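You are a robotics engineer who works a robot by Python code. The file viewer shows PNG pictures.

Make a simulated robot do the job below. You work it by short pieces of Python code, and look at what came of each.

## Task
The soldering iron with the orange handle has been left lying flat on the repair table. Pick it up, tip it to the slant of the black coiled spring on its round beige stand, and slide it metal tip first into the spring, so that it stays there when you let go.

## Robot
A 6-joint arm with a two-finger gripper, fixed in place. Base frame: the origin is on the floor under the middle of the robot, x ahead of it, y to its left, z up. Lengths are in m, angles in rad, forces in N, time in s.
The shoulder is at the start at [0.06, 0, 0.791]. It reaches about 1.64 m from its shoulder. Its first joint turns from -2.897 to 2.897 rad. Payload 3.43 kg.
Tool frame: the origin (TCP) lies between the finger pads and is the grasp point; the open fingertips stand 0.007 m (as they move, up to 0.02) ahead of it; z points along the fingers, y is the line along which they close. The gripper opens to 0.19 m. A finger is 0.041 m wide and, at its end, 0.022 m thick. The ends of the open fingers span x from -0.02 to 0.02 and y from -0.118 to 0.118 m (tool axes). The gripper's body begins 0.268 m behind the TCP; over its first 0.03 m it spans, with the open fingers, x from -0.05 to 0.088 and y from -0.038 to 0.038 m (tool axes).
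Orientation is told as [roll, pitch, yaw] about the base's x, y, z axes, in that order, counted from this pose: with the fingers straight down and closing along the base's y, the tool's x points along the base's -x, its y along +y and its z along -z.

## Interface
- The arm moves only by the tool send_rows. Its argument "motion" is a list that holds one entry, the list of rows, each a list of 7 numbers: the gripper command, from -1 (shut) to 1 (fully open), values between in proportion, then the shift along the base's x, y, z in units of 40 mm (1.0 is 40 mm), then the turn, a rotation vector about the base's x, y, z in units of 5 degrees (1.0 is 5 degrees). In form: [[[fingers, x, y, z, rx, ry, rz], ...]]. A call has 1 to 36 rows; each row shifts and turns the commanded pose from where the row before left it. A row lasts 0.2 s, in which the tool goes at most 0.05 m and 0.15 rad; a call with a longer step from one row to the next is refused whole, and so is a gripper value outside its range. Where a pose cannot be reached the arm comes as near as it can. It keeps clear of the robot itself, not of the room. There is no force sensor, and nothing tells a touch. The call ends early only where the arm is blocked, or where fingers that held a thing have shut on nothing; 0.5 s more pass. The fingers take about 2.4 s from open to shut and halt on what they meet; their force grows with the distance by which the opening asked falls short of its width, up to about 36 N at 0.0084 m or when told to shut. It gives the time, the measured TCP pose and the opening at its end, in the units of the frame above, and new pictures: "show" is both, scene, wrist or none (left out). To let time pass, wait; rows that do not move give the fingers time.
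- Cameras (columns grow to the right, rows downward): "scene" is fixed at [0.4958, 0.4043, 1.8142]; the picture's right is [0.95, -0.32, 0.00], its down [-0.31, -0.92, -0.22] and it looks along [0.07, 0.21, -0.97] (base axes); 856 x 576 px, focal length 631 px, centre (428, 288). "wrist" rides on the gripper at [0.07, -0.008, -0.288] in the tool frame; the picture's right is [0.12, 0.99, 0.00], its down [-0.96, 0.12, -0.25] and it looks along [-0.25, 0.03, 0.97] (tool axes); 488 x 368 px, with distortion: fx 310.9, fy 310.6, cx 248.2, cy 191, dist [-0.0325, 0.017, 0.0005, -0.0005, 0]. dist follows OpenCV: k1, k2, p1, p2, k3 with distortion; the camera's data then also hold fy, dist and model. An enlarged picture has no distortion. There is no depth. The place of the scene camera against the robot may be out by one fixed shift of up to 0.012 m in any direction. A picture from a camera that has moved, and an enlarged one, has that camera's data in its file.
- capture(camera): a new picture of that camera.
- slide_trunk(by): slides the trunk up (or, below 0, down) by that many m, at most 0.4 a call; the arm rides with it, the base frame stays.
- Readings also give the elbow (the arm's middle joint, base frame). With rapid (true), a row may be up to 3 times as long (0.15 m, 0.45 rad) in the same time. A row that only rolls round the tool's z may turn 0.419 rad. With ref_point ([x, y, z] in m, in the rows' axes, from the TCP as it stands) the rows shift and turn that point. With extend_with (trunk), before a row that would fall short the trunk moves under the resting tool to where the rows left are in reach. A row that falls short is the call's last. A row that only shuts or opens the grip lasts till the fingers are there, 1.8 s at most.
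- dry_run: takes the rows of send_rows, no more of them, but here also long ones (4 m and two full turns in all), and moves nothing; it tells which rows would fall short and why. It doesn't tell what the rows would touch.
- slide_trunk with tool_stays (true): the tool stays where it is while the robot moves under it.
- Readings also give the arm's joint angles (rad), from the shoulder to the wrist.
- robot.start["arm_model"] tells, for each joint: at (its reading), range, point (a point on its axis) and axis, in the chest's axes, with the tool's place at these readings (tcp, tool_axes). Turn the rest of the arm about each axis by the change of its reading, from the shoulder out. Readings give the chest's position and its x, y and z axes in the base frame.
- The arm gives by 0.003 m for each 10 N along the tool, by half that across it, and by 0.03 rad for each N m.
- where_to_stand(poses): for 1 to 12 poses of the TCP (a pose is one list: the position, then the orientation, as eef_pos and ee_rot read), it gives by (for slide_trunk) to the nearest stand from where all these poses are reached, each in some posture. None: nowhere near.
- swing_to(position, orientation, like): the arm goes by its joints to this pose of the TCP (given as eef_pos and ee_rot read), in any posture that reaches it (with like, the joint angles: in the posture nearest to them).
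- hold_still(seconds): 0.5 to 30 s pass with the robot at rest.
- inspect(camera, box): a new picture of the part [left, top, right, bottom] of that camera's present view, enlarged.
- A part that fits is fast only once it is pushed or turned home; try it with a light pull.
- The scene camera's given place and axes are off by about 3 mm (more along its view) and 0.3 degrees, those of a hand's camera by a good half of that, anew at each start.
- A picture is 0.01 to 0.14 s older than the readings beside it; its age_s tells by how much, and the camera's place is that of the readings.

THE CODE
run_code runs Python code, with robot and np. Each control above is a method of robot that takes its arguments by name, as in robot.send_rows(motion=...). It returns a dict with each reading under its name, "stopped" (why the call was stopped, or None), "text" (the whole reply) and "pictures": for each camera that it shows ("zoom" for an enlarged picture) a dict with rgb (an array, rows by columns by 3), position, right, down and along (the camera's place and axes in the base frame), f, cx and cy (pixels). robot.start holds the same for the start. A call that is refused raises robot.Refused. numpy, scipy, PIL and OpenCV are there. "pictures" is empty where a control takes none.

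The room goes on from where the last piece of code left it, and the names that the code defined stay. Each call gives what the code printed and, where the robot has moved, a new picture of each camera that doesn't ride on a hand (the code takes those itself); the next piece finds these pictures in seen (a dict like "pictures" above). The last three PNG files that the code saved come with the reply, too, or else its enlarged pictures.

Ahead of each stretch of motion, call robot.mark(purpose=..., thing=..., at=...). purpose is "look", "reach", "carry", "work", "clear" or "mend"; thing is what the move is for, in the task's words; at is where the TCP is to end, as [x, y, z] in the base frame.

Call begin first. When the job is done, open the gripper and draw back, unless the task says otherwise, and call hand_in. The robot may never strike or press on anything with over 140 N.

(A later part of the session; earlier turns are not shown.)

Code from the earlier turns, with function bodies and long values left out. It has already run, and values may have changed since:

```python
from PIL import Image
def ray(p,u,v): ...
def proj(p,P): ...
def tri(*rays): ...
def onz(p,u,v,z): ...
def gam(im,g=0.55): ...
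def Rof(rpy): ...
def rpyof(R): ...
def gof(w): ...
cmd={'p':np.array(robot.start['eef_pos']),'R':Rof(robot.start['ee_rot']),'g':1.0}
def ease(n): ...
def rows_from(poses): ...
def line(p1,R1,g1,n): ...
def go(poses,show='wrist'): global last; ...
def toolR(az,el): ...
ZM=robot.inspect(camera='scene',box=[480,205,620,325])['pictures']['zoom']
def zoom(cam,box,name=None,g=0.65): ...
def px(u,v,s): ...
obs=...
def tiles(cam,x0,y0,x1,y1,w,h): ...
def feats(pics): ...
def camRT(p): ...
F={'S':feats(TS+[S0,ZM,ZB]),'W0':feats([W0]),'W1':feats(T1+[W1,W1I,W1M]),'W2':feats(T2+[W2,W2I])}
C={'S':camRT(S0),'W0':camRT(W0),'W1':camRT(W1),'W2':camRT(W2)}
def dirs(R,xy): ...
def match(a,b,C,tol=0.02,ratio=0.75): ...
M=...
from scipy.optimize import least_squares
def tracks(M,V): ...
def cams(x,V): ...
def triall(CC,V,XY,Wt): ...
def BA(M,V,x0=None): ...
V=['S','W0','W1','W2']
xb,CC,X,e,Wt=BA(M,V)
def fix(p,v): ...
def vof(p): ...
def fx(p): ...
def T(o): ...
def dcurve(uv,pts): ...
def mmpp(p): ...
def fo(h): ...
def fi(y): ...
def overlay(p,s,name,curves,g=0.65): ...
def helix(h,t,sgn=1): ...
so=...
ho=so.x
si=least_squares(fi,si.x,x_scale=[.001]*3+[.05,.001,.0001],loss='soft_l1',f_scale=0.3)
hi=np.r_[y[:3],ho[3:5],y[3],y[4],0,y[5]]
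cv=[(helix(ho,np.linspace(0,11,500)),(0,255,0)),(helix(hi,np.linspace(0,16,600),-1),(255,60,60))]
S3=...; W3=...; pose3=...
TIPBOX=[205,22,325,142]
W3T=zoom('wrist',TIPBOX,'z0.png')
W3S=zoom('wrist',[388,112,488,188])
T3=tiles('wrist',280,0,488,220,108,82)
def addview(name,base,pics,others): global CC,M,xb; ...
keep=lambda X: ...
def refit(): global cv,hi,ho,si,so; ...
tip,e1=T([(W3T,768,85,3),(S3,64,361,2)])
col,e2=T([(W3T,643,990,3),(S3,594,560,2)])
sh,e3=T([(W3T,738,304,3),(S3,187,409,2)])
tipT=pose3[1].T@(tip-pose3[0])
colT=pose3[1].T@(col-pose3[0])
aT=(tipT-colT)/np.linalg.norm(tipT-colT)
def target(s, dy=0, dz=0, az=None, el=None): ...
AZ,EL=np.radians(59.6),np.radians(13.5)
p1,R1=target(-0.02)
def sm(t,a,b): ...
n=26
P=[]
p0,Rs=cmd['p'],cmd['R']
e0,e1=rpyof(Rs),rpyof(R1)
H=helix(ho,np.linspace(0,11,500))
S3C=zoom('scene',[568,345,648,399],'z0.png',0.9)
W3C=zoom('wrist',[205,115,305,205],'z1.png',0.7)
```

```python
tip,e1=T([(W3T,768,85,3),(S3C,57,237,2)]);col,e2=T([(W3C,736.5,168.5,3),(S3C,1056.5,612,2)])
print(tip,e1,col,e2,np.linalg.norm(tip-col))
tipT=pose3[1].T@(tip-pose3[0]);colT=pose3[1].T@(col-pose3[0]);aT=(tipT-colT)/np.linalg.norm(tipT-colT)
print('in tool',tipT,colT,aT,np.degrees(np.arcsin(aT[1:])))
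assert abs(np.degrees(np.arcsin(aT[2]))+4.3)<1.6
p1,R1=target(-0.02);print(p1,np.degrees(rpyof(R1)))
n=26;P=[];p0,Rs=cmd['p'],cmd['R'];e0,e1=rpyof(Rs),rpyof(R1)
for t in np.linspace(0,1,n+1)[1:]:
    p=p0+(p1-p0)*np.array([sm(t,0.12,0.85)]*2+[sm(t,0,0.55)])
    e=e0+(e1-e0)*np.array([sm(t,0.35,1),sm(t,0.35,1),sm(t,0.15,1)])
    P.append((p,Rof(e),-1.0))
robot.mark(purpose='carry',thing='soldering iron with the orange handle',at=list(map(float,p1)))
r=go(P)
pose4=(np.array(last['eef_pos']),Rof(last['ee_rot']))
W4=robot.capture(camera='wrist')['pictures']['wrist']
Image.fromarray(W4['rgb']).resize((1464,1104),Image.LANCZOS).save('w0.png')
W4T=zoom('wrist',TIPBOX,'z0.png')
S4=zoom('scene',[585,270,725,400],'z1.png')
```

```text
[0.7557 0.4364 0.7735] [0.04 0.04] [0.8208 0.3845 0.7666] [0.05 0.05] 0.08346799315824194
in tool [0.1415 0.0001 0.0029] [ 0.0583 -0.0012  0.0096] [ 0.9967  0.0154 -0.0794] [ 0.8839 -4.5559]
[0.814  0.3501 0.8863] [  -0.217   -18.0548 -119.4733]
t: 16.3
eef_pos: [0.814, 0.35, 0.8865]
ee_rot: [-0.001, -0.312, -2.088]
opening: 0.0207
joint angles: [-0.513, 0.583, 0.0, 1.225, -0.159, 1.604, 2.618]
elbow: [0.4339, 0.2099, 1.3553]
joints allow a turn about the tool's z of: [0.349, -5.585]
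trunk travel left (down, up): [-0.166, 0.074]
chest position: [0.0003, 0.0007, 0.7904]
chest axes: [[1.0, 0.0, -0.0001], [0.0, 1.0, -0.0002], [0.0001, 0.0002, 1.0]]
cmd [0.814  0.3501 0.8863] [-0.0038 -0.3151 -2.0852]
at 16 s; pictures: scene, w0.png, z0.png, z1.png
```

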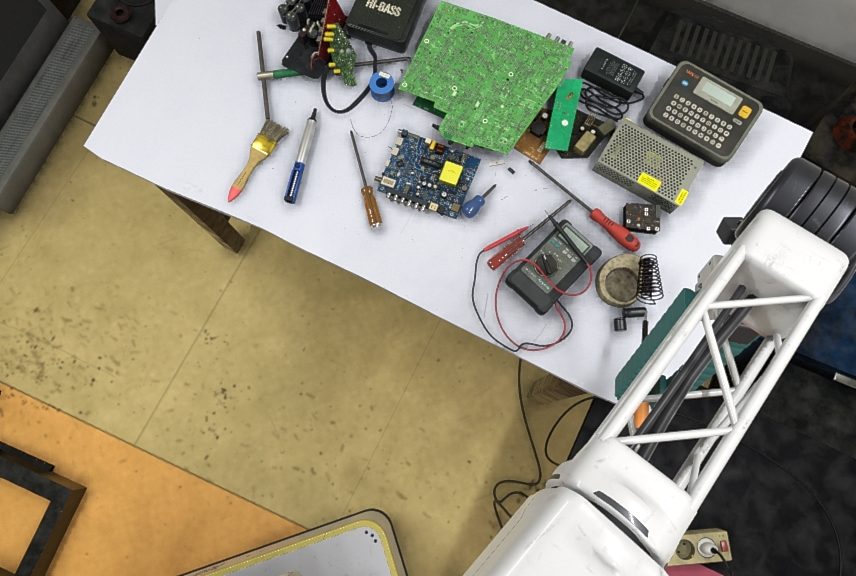

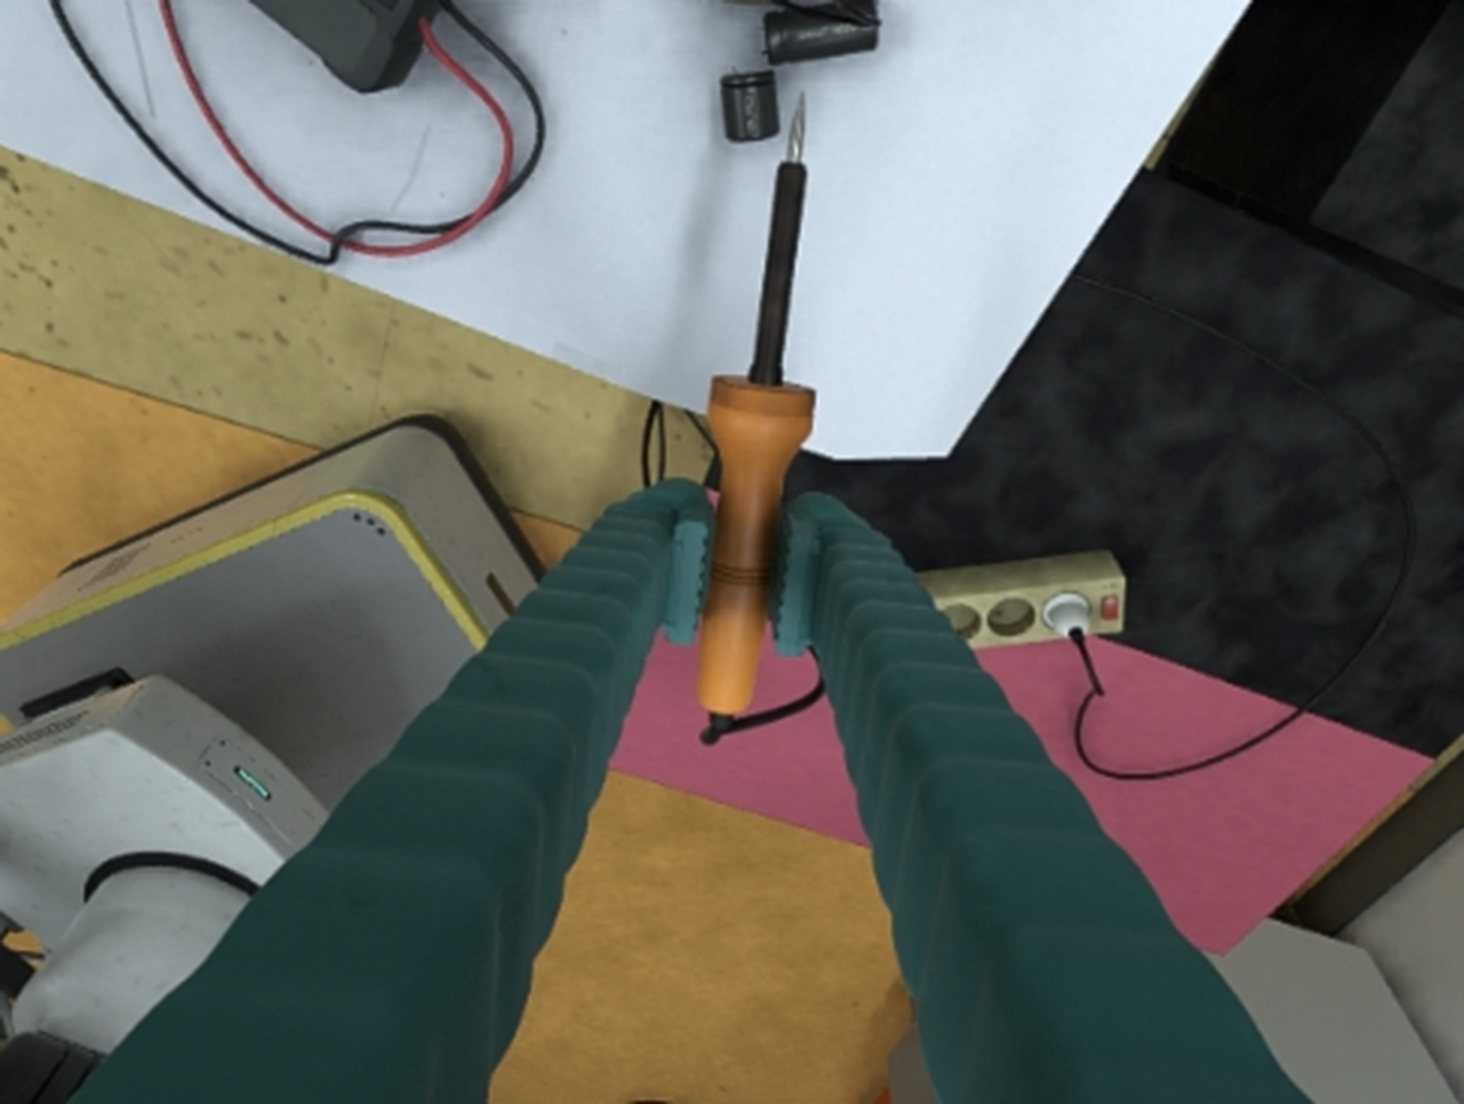

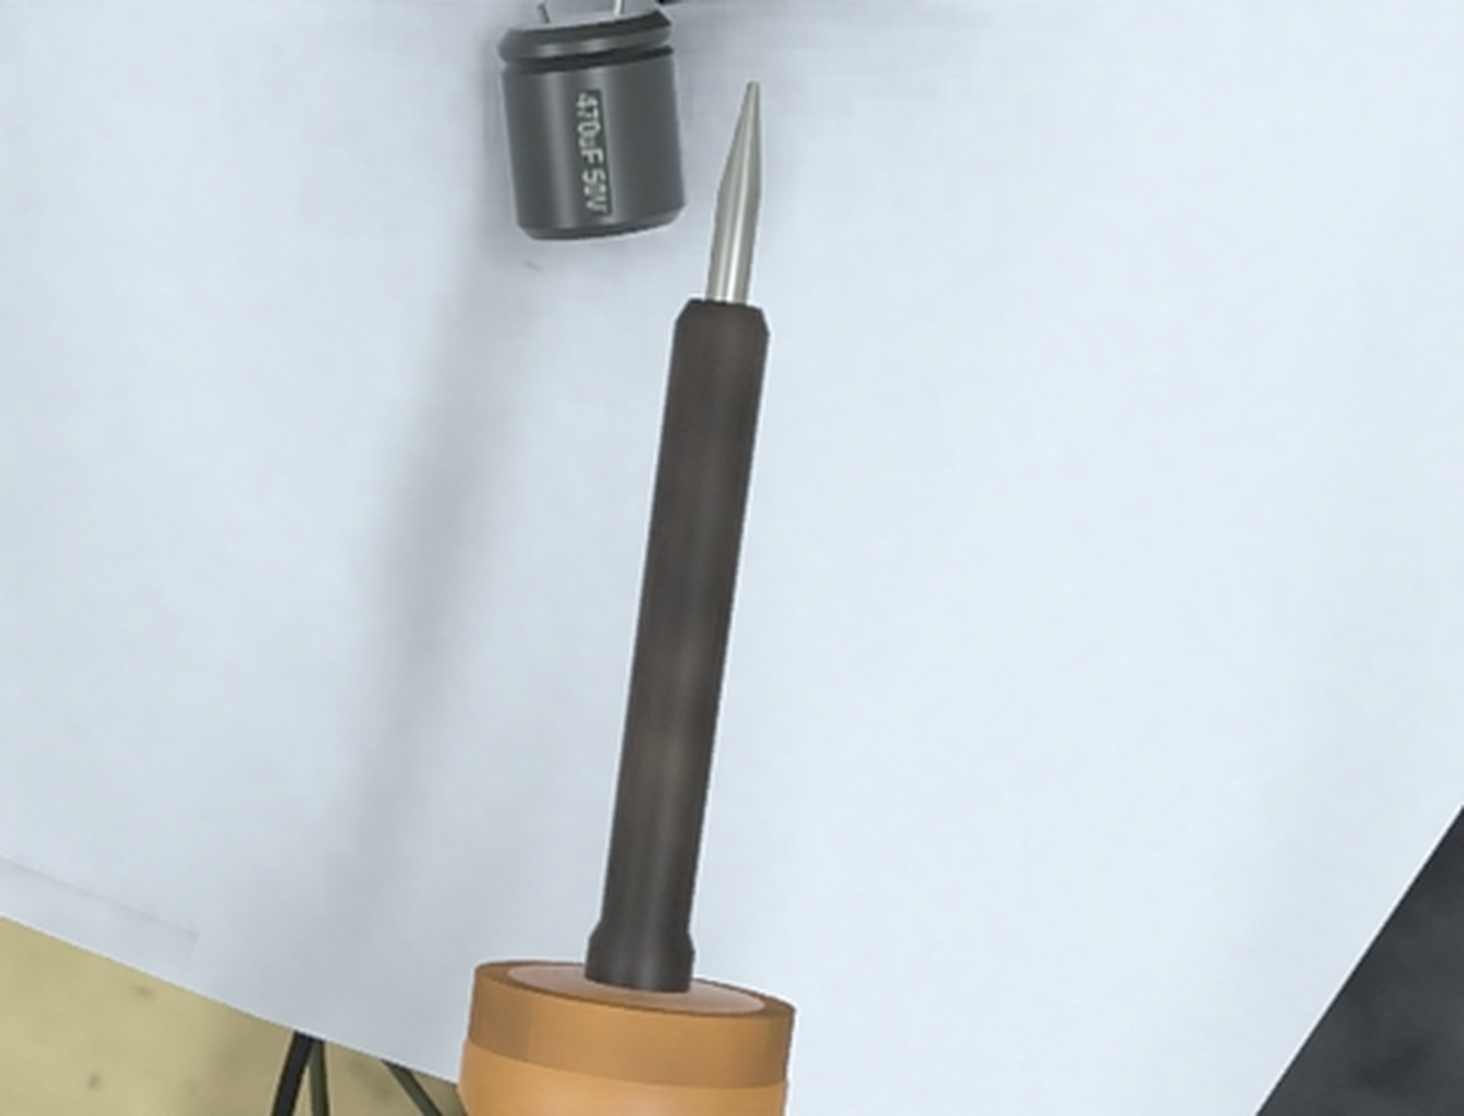

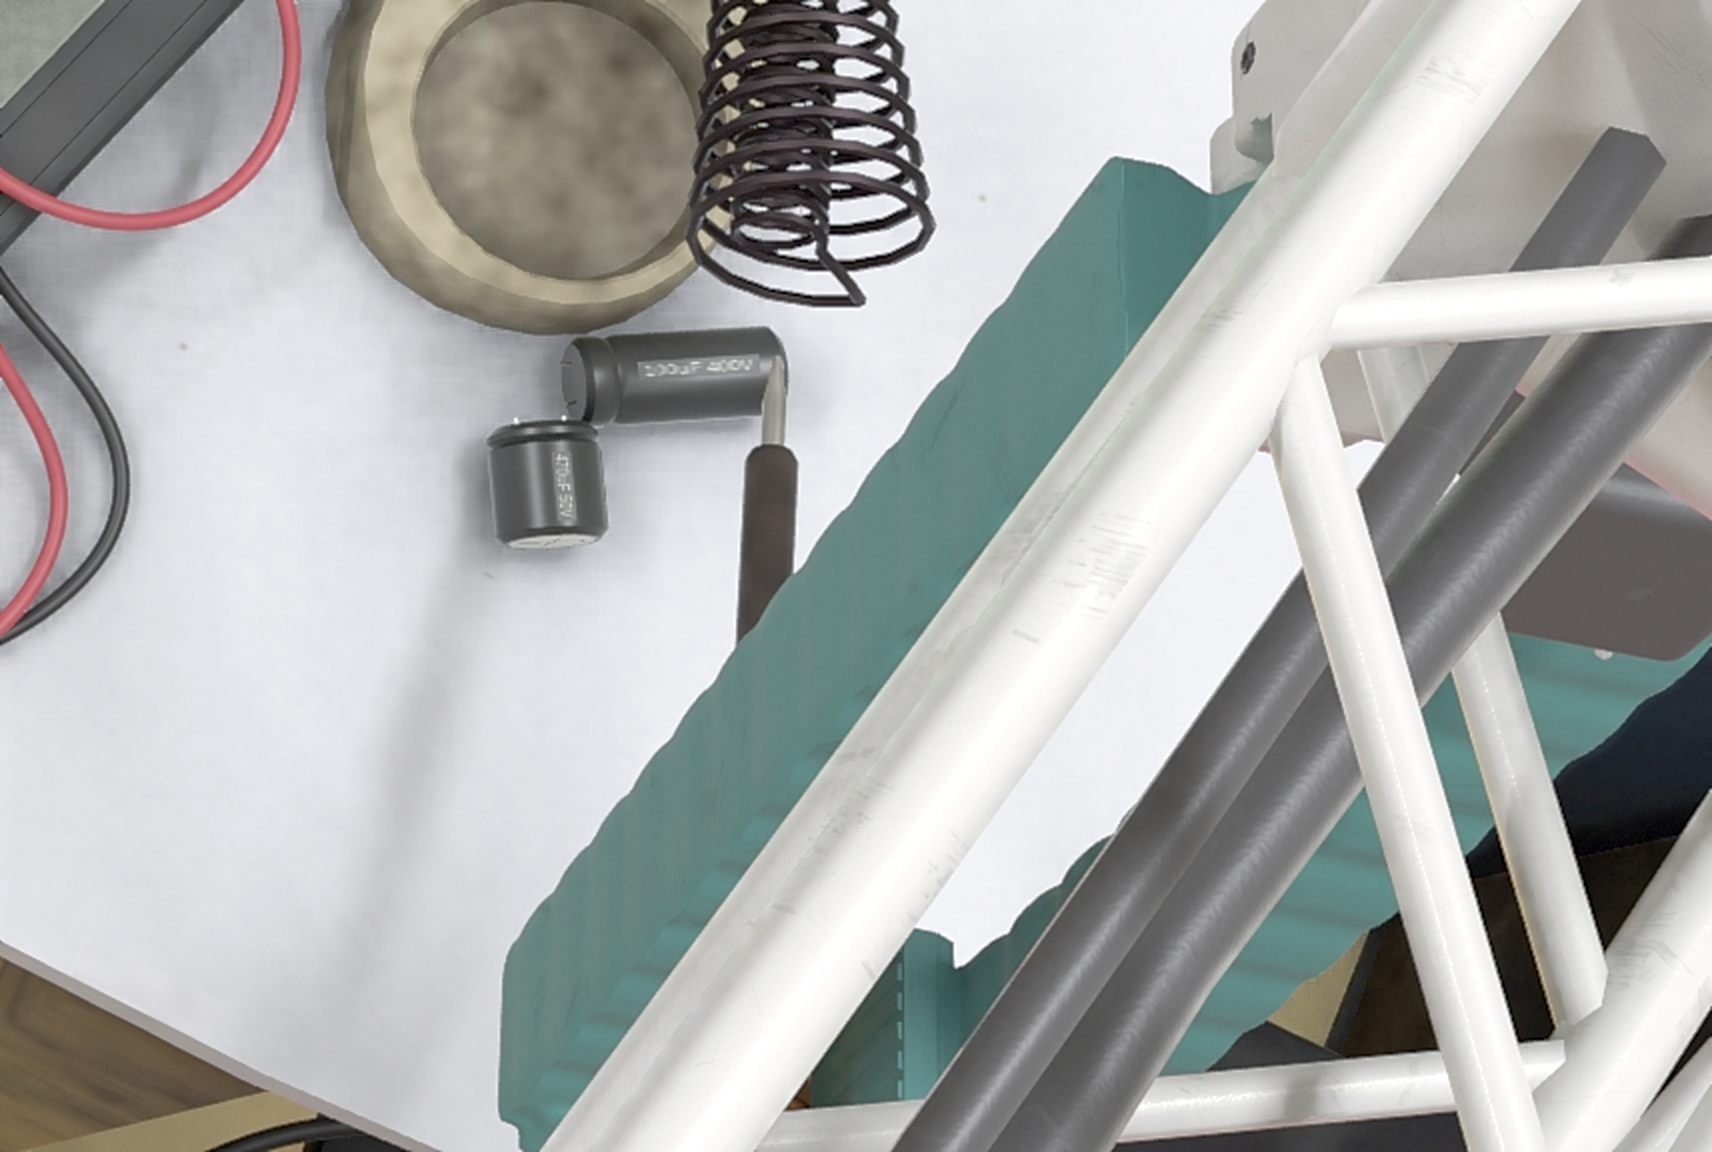

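```python
T4=tiles('wrist',0,0,330,100,108,82)
W4M=zoom('wrist',[225,0,315,68],'z0.png')
S4T=zoom('scene',[605,280,695,345],'z1.png')
W4L=zoom('wrist',[0,0,220,165],'z2.png')
addview('W4',W4,T4+[W4,W4M],['S','W1','W2','W3'])
refit()
```

```text
W4 S 38
W4 W1 80
W4 W2 99
W4 W3 122
897 tracks; multi 200 median 0.37948715017638196
[[ 0.8678 -1.9472  2.6882  2.4565 -0.2139  1.1571]
 [ 0.7118  0.9806 -1.5755 -1.456  -8.9507 10.3266]
 [-0.4787  0.0838 -0.4501 -0.0349 -0.0772 -0.0416]
 [-0.0254  0.0803 -0.1253  0.0734 -0.0651  0.5166]
 [ 0.3101 -0.1152  0.1487  0.1066  0.4422 -0.7306]
 [ 0.0203 -0.3324 -0.4925 -0.0275 -0.1994  0.5414]
 [ 0.2745  0.212   0.3439 -0.1138 -0.0778 -0.3118]]
sd [[1.3553 1.1768 1.6391 0.5796 0.988  1.7559]
 [1.2681 1.5013 1.662  2.1426 1.5584 2.3077]]
outer [0.8973 0.4807 0.834 ] [59.764  13.4557 46.3219] [21.1523 -0.7712  6.9269 -0.5148  0.0235] 0.1975239098535158
inner [0.8921 0.4839 0.834 ] [7.9226 0.     4.2354] 0.17026304738116757
at 16 s; pictures: z0.png, z1.png, z2.png
```

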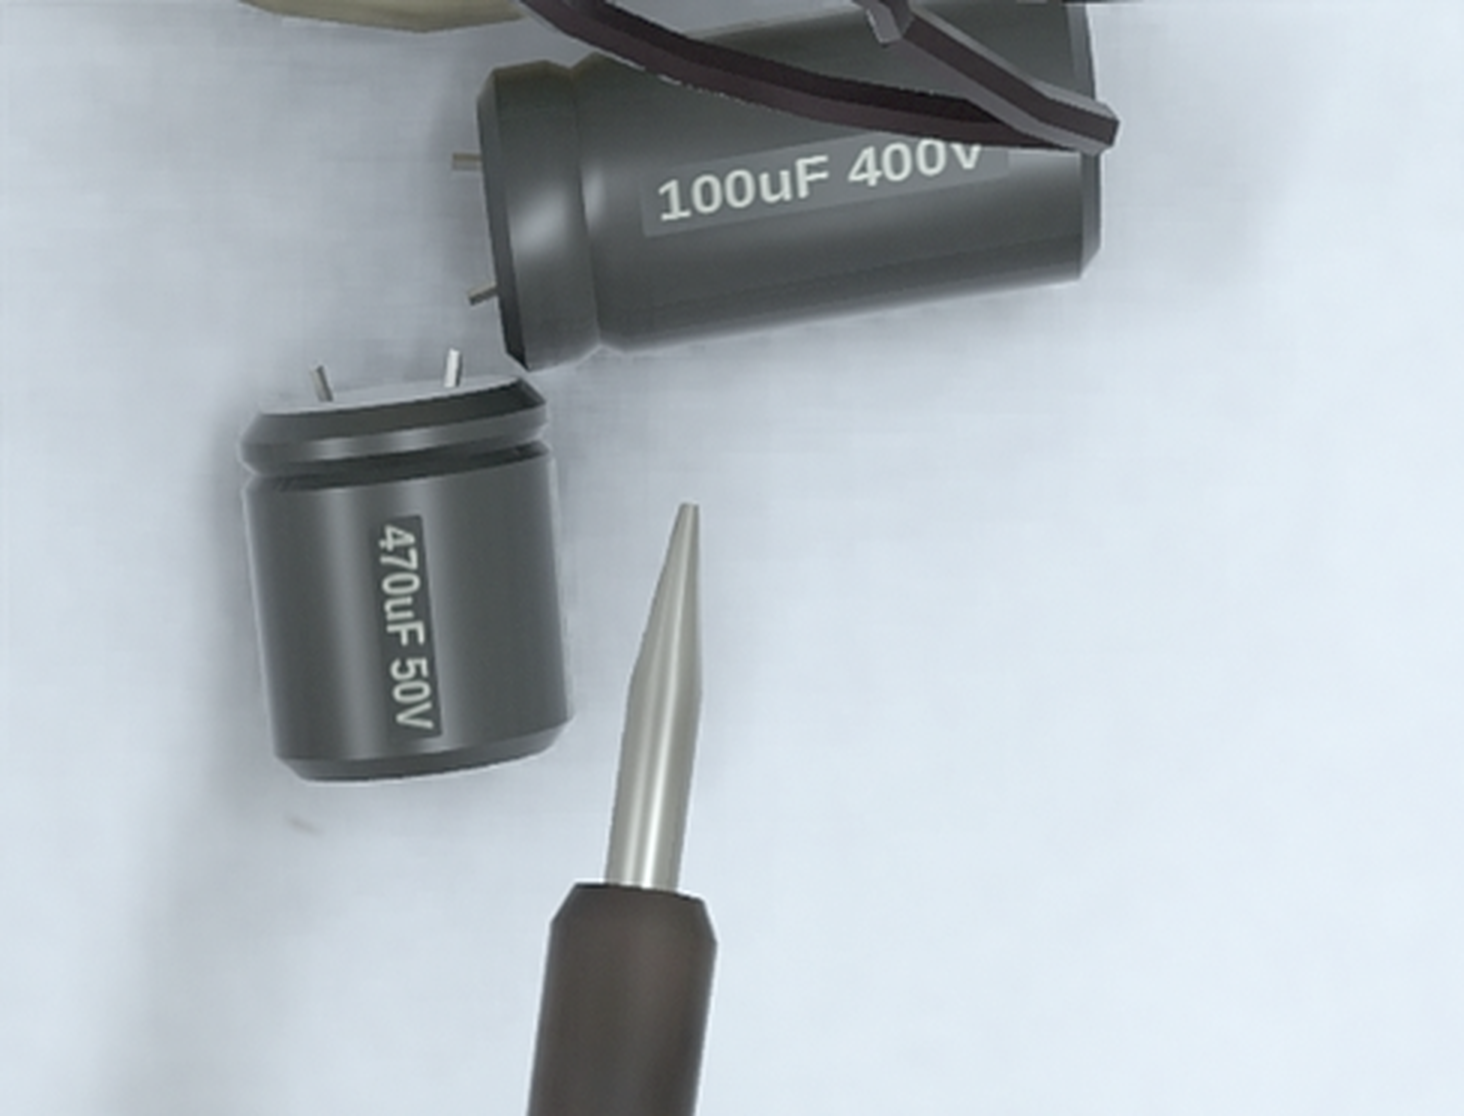

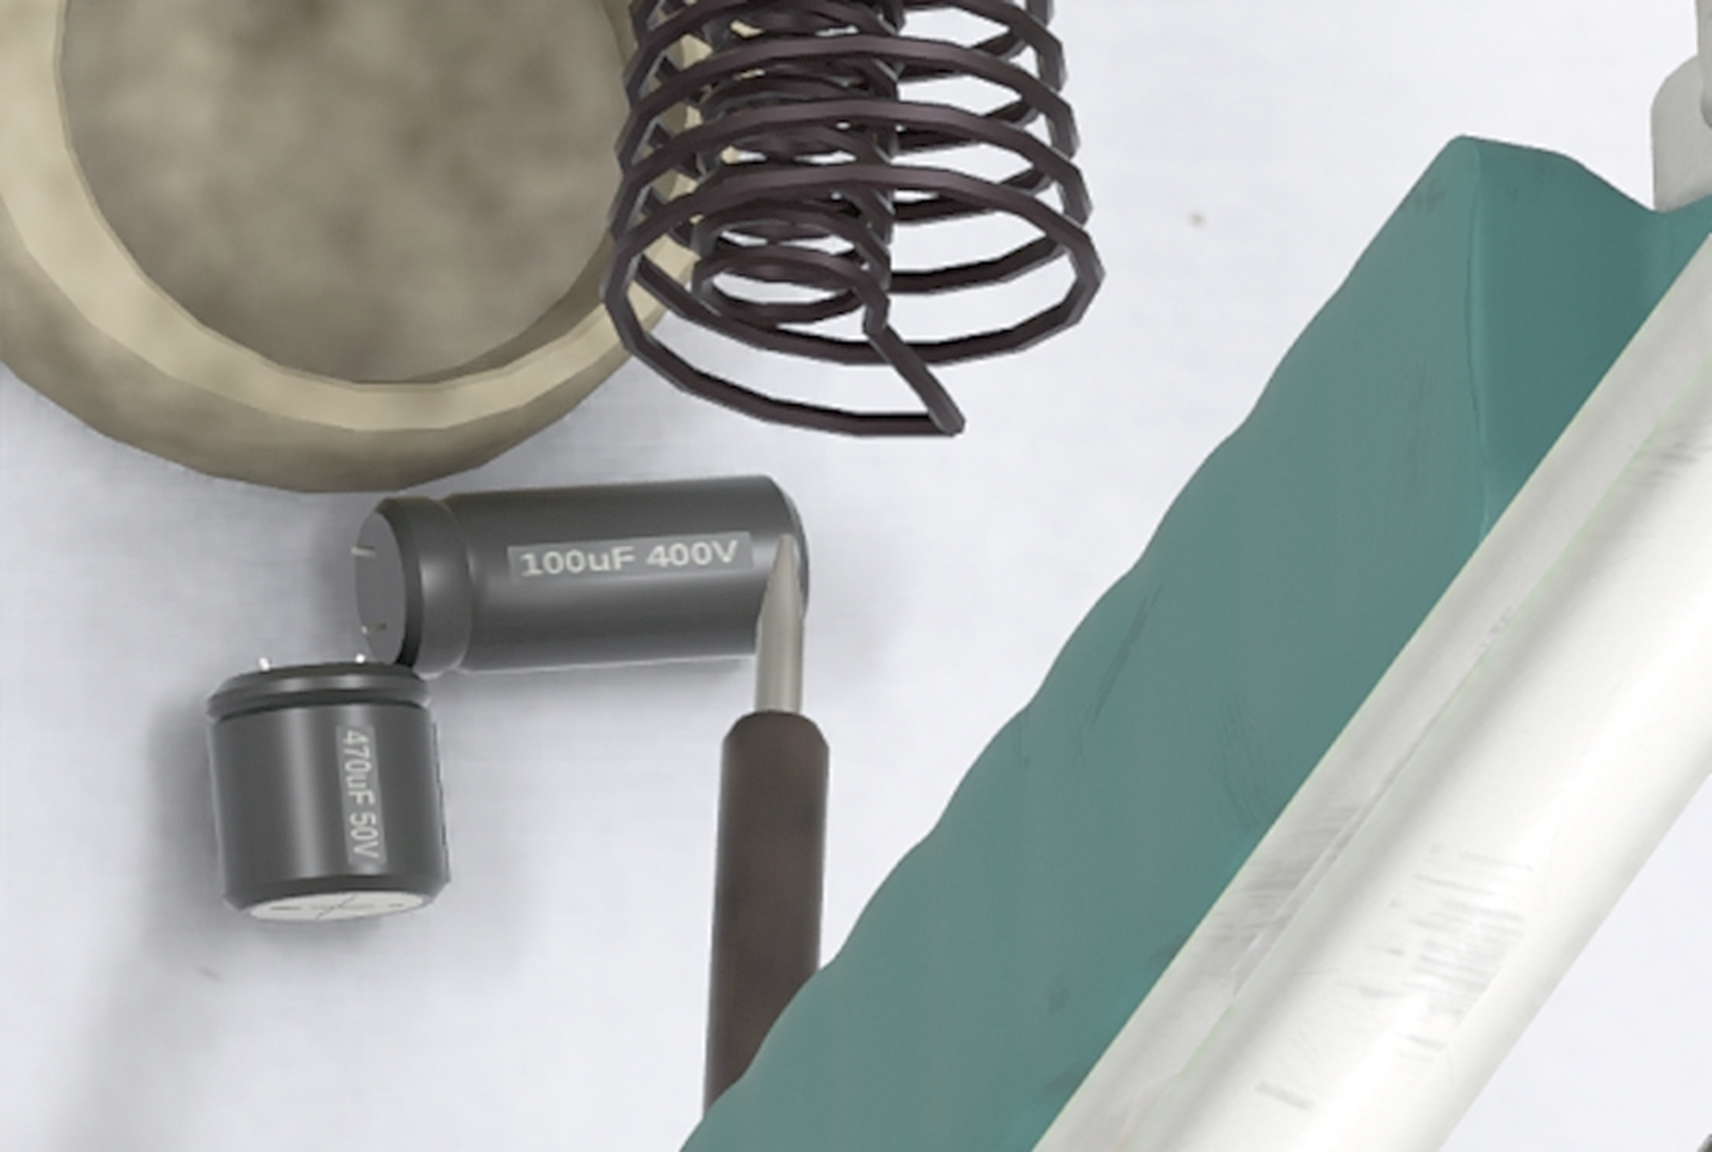

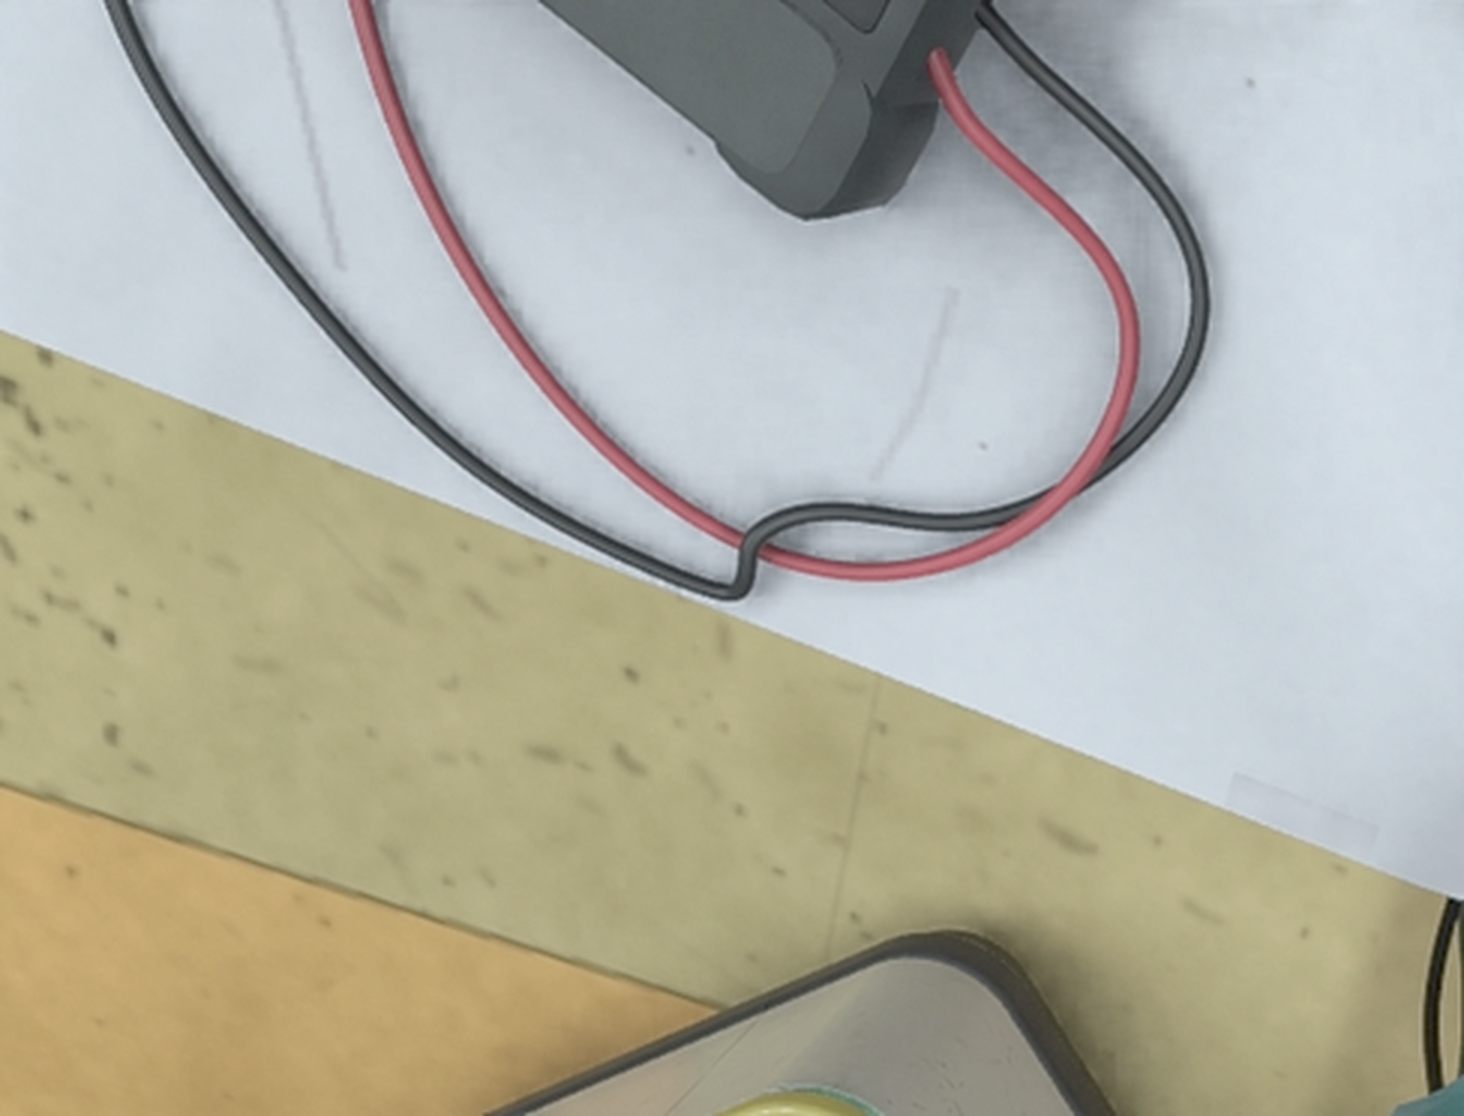

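```python
B=toolR(AZ,EL)
def insp(X): return B.T@(X-hi[:3])*1000
print('k1',*T(obs['k1']),*T([(W4M,1105,133,3),(S4T,953,426,2)]))
print('k2',*T(obs['k2']),*T([(W4M,893,22,3),(S4T,874,325,2)]))
print('sp1',*T(obs['sp1']),*T([(W4L,1250,83,3),(ZM,1135,999,2)]))
tip3,_=T([(W3T,768,85,3),(S3C,57,237,2)]);col3,_=T([(W3C,736.5,168.5,3),(S3C,1056.5,612,2)])
dt3=np.linalg.norm(tip3-CC['W3'][1]);dc3=np.linalg.norm(col3-CC['W3'][1]);L=np.linalg.norm(tip3-col3)
tip,e1=T([(W4M,689,504,3),(S4T,787,537,2)]);print('tip',tip,e1,insp(tip),'range now/before',np.linalg.norm(tip-CC['W4'][1]),dt3)
print('col3 in W3T',proj(fx(W3T),col3)*3)
o,d=ray(fx(W4T),636.5/3,988.5/3);col=o+d*dc3;print('col',insp(col),np.linalg.norm(tip-col),L)
print('tool',pose4[1].T@(tip-pose4[0]),pose4[1].T@(col-pose4[0]))
axl=np.array([hi[:3]+s*B[:,0] for s in (-0.1,0.08)])
overlay(S4T,2,'z1.png',cv+[(axl,(0,200,255)),(np.array([tip,col]),(255,255,0))]);overlay(W4M,3,'z0.png',cv+[(axl,(0,200,255)),(np.array([tip,col]),(255,255,0))])
```

```text
k1 [0.908  0.4702 0.8194] [0.01 0.03 0.03] [0.9086 0.4704 0.8179] [0.1 0.1]
k2 [0.899  0.48   0.8331] [0.06 0.17 0.14] [0.8991 0.4802 0.8333] [0.01 0.01]
sp1 [0.8077 0.5095 0.7491] [0.01 0.01 0.02] [0.8077 0.5095 0.7492] [0.03 0.03]
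tip [0.8814 0.4642 0.8399] [0.02 0.02] [-23.1816   0.6852  -0.4696] range now/before 0.29757908985929193 0.29733906083253503
col3 in W3T [[641.8474 991.9198]]
col [-106.6726    1.034    -0.4958] 0.08349172899078486 0.08361961356977667
tool [0.1405 0.0021 0.0037] [0.0572 0.0014 0.01  ]
at 16 s; pictures: z1.png, z0.png
```

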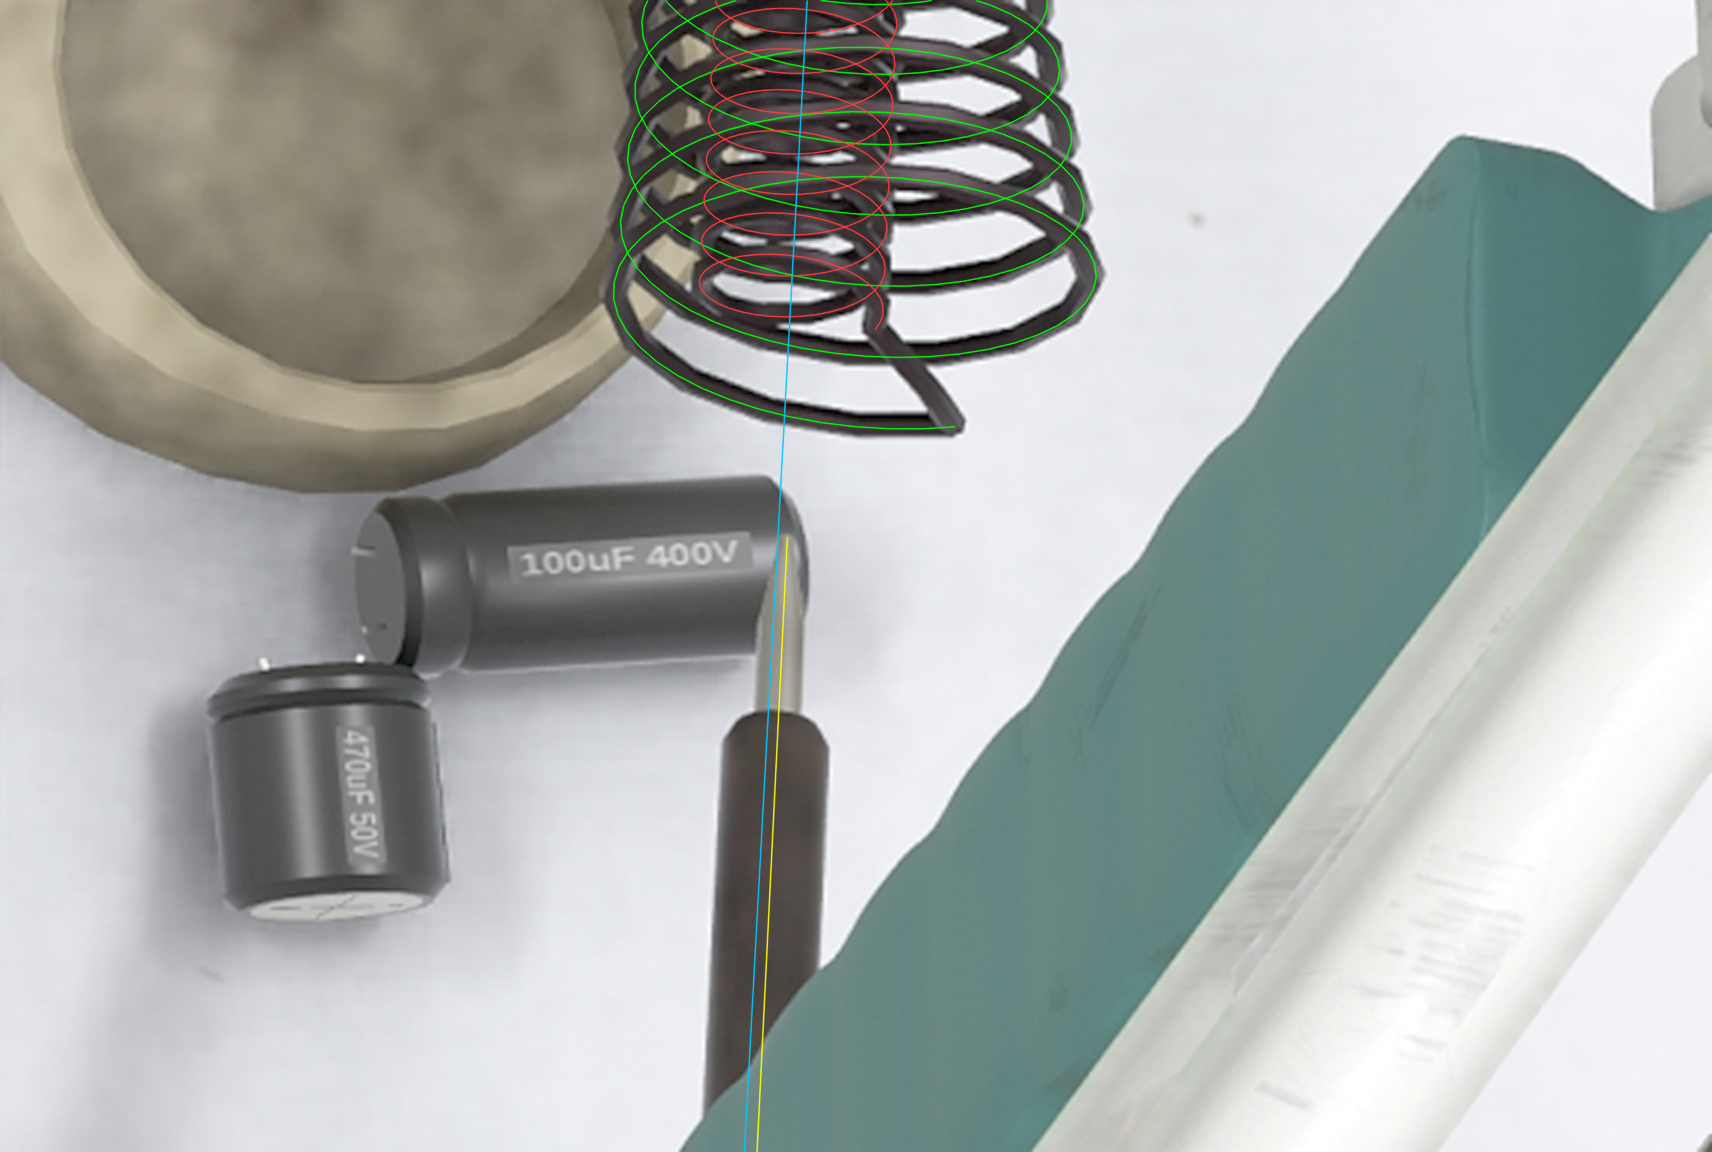

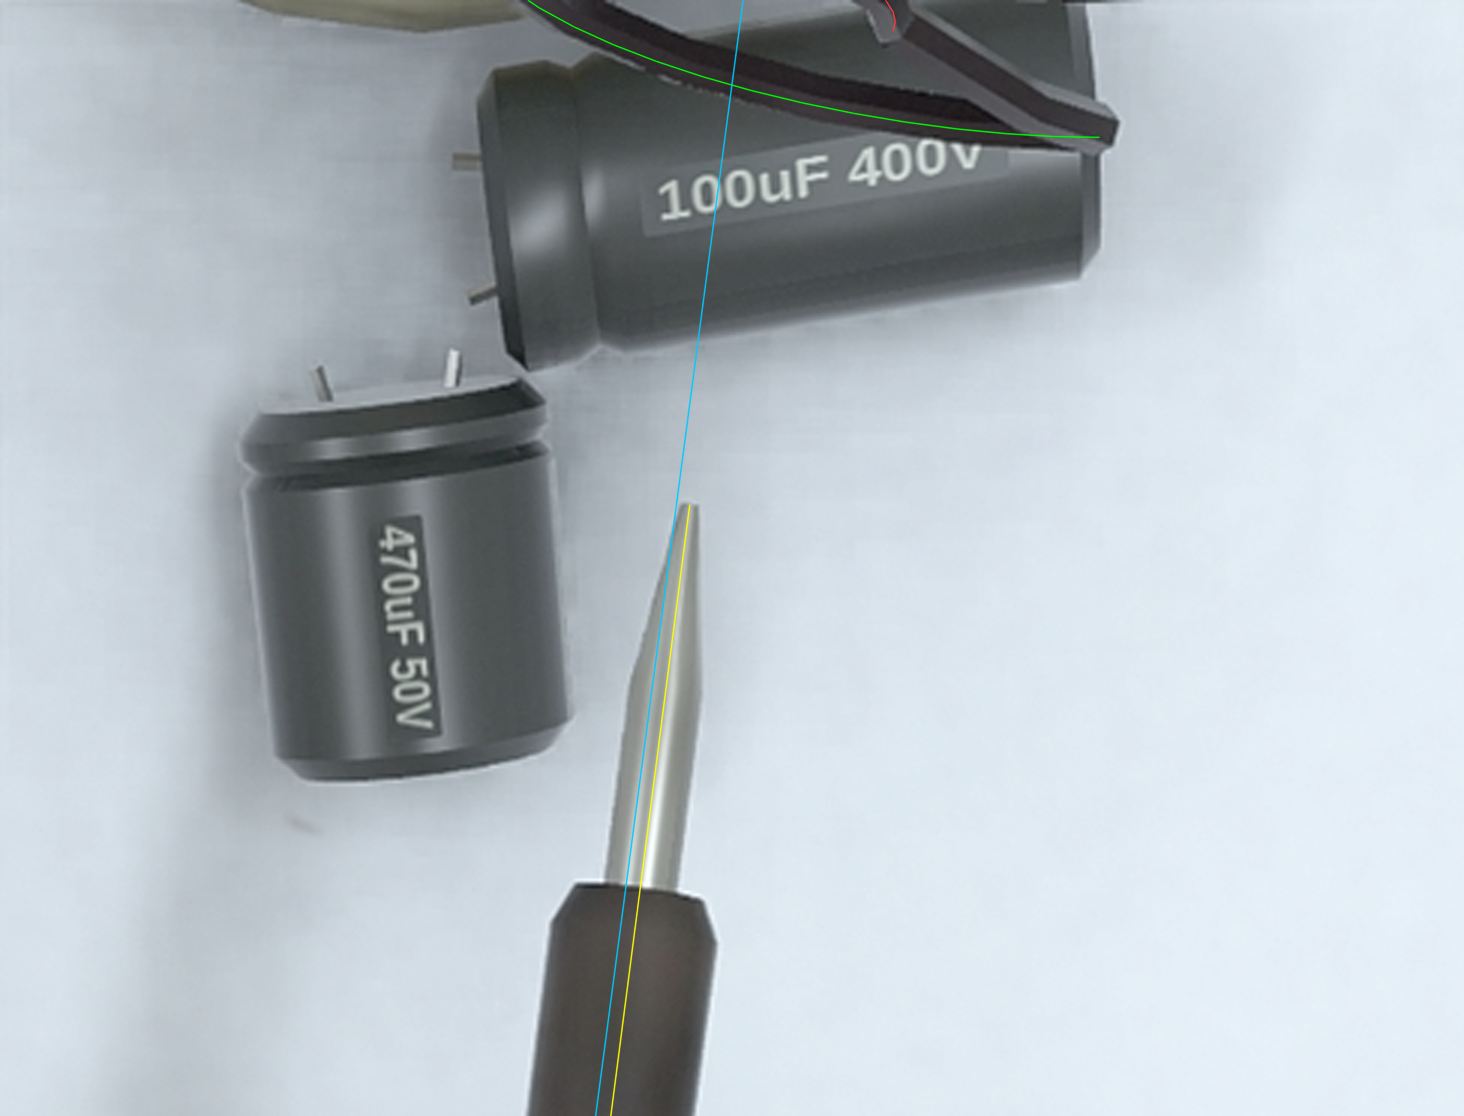

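```python
tipT=pose4[1].T@(tip-pose4[0]);colT=pose4[1].T@(col-pose4[0]);aT=(tipT-colT)/np.linalg.norm(tipT-colT)
def state():
    p,R=np.array(last['eef_pos']),Rof(last['ee_rot']);print('tip',insp(p+R@tipT),'collar',insp(p+R@colT));return p,R
p1=cmd['p']+B@np.array([0.037,-0.0008,0.0005])
robot.mark(purpose='carry',thing='soldering iron into the black coiled spring',at=list(map(float,target(0.081)[0])))
r=go(line(p1,cmd['R'],-1,8))
pose5=state()
W5=robot.capture(camera='wrist')['pictures']['wrist']
W5M=zoom('wrist',[220,0,320,76],'z0.png',0.5)
S5T=zoom('scene',[605,270,695,335],'z1.png',0.5)
W5T=zoom('wrist',TIPBOX,'z2.png')
```

```text
t: 18.1
eef_pos: [0.8307, 0.3816, 0.878]
ee_rot: [0.0, -0.314, -2.089]
opening: 0.0207
joint angles: [-0.532, 0.634, 0.0, 1.145, -0.155, 1.635, 2.632]
elbow: [0.4559, 0.2325, 1.3327]
joints allow a turn about the tool's z of: [0.349, -5.585]
trunk travel left (down, up): [-0.166, 0.074]
chest position: [0.0003, 0.0008, 0.7904]
chest axes: [[1.0, 0.0, -0.0001], [0.0, 1.0, -0.0003], [0.0001, 0.0003, 1.0]]
cmd [0.8314 0.3814 0.8772] [-0.0038 -0.3151 -2.0852]
tip [13.4931 -0.764  -0.2623] collar [-69.9979  -0.4906  -0.4547]
at 18 s; pictures: scene, z0.png, z1.png, z2.png
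```

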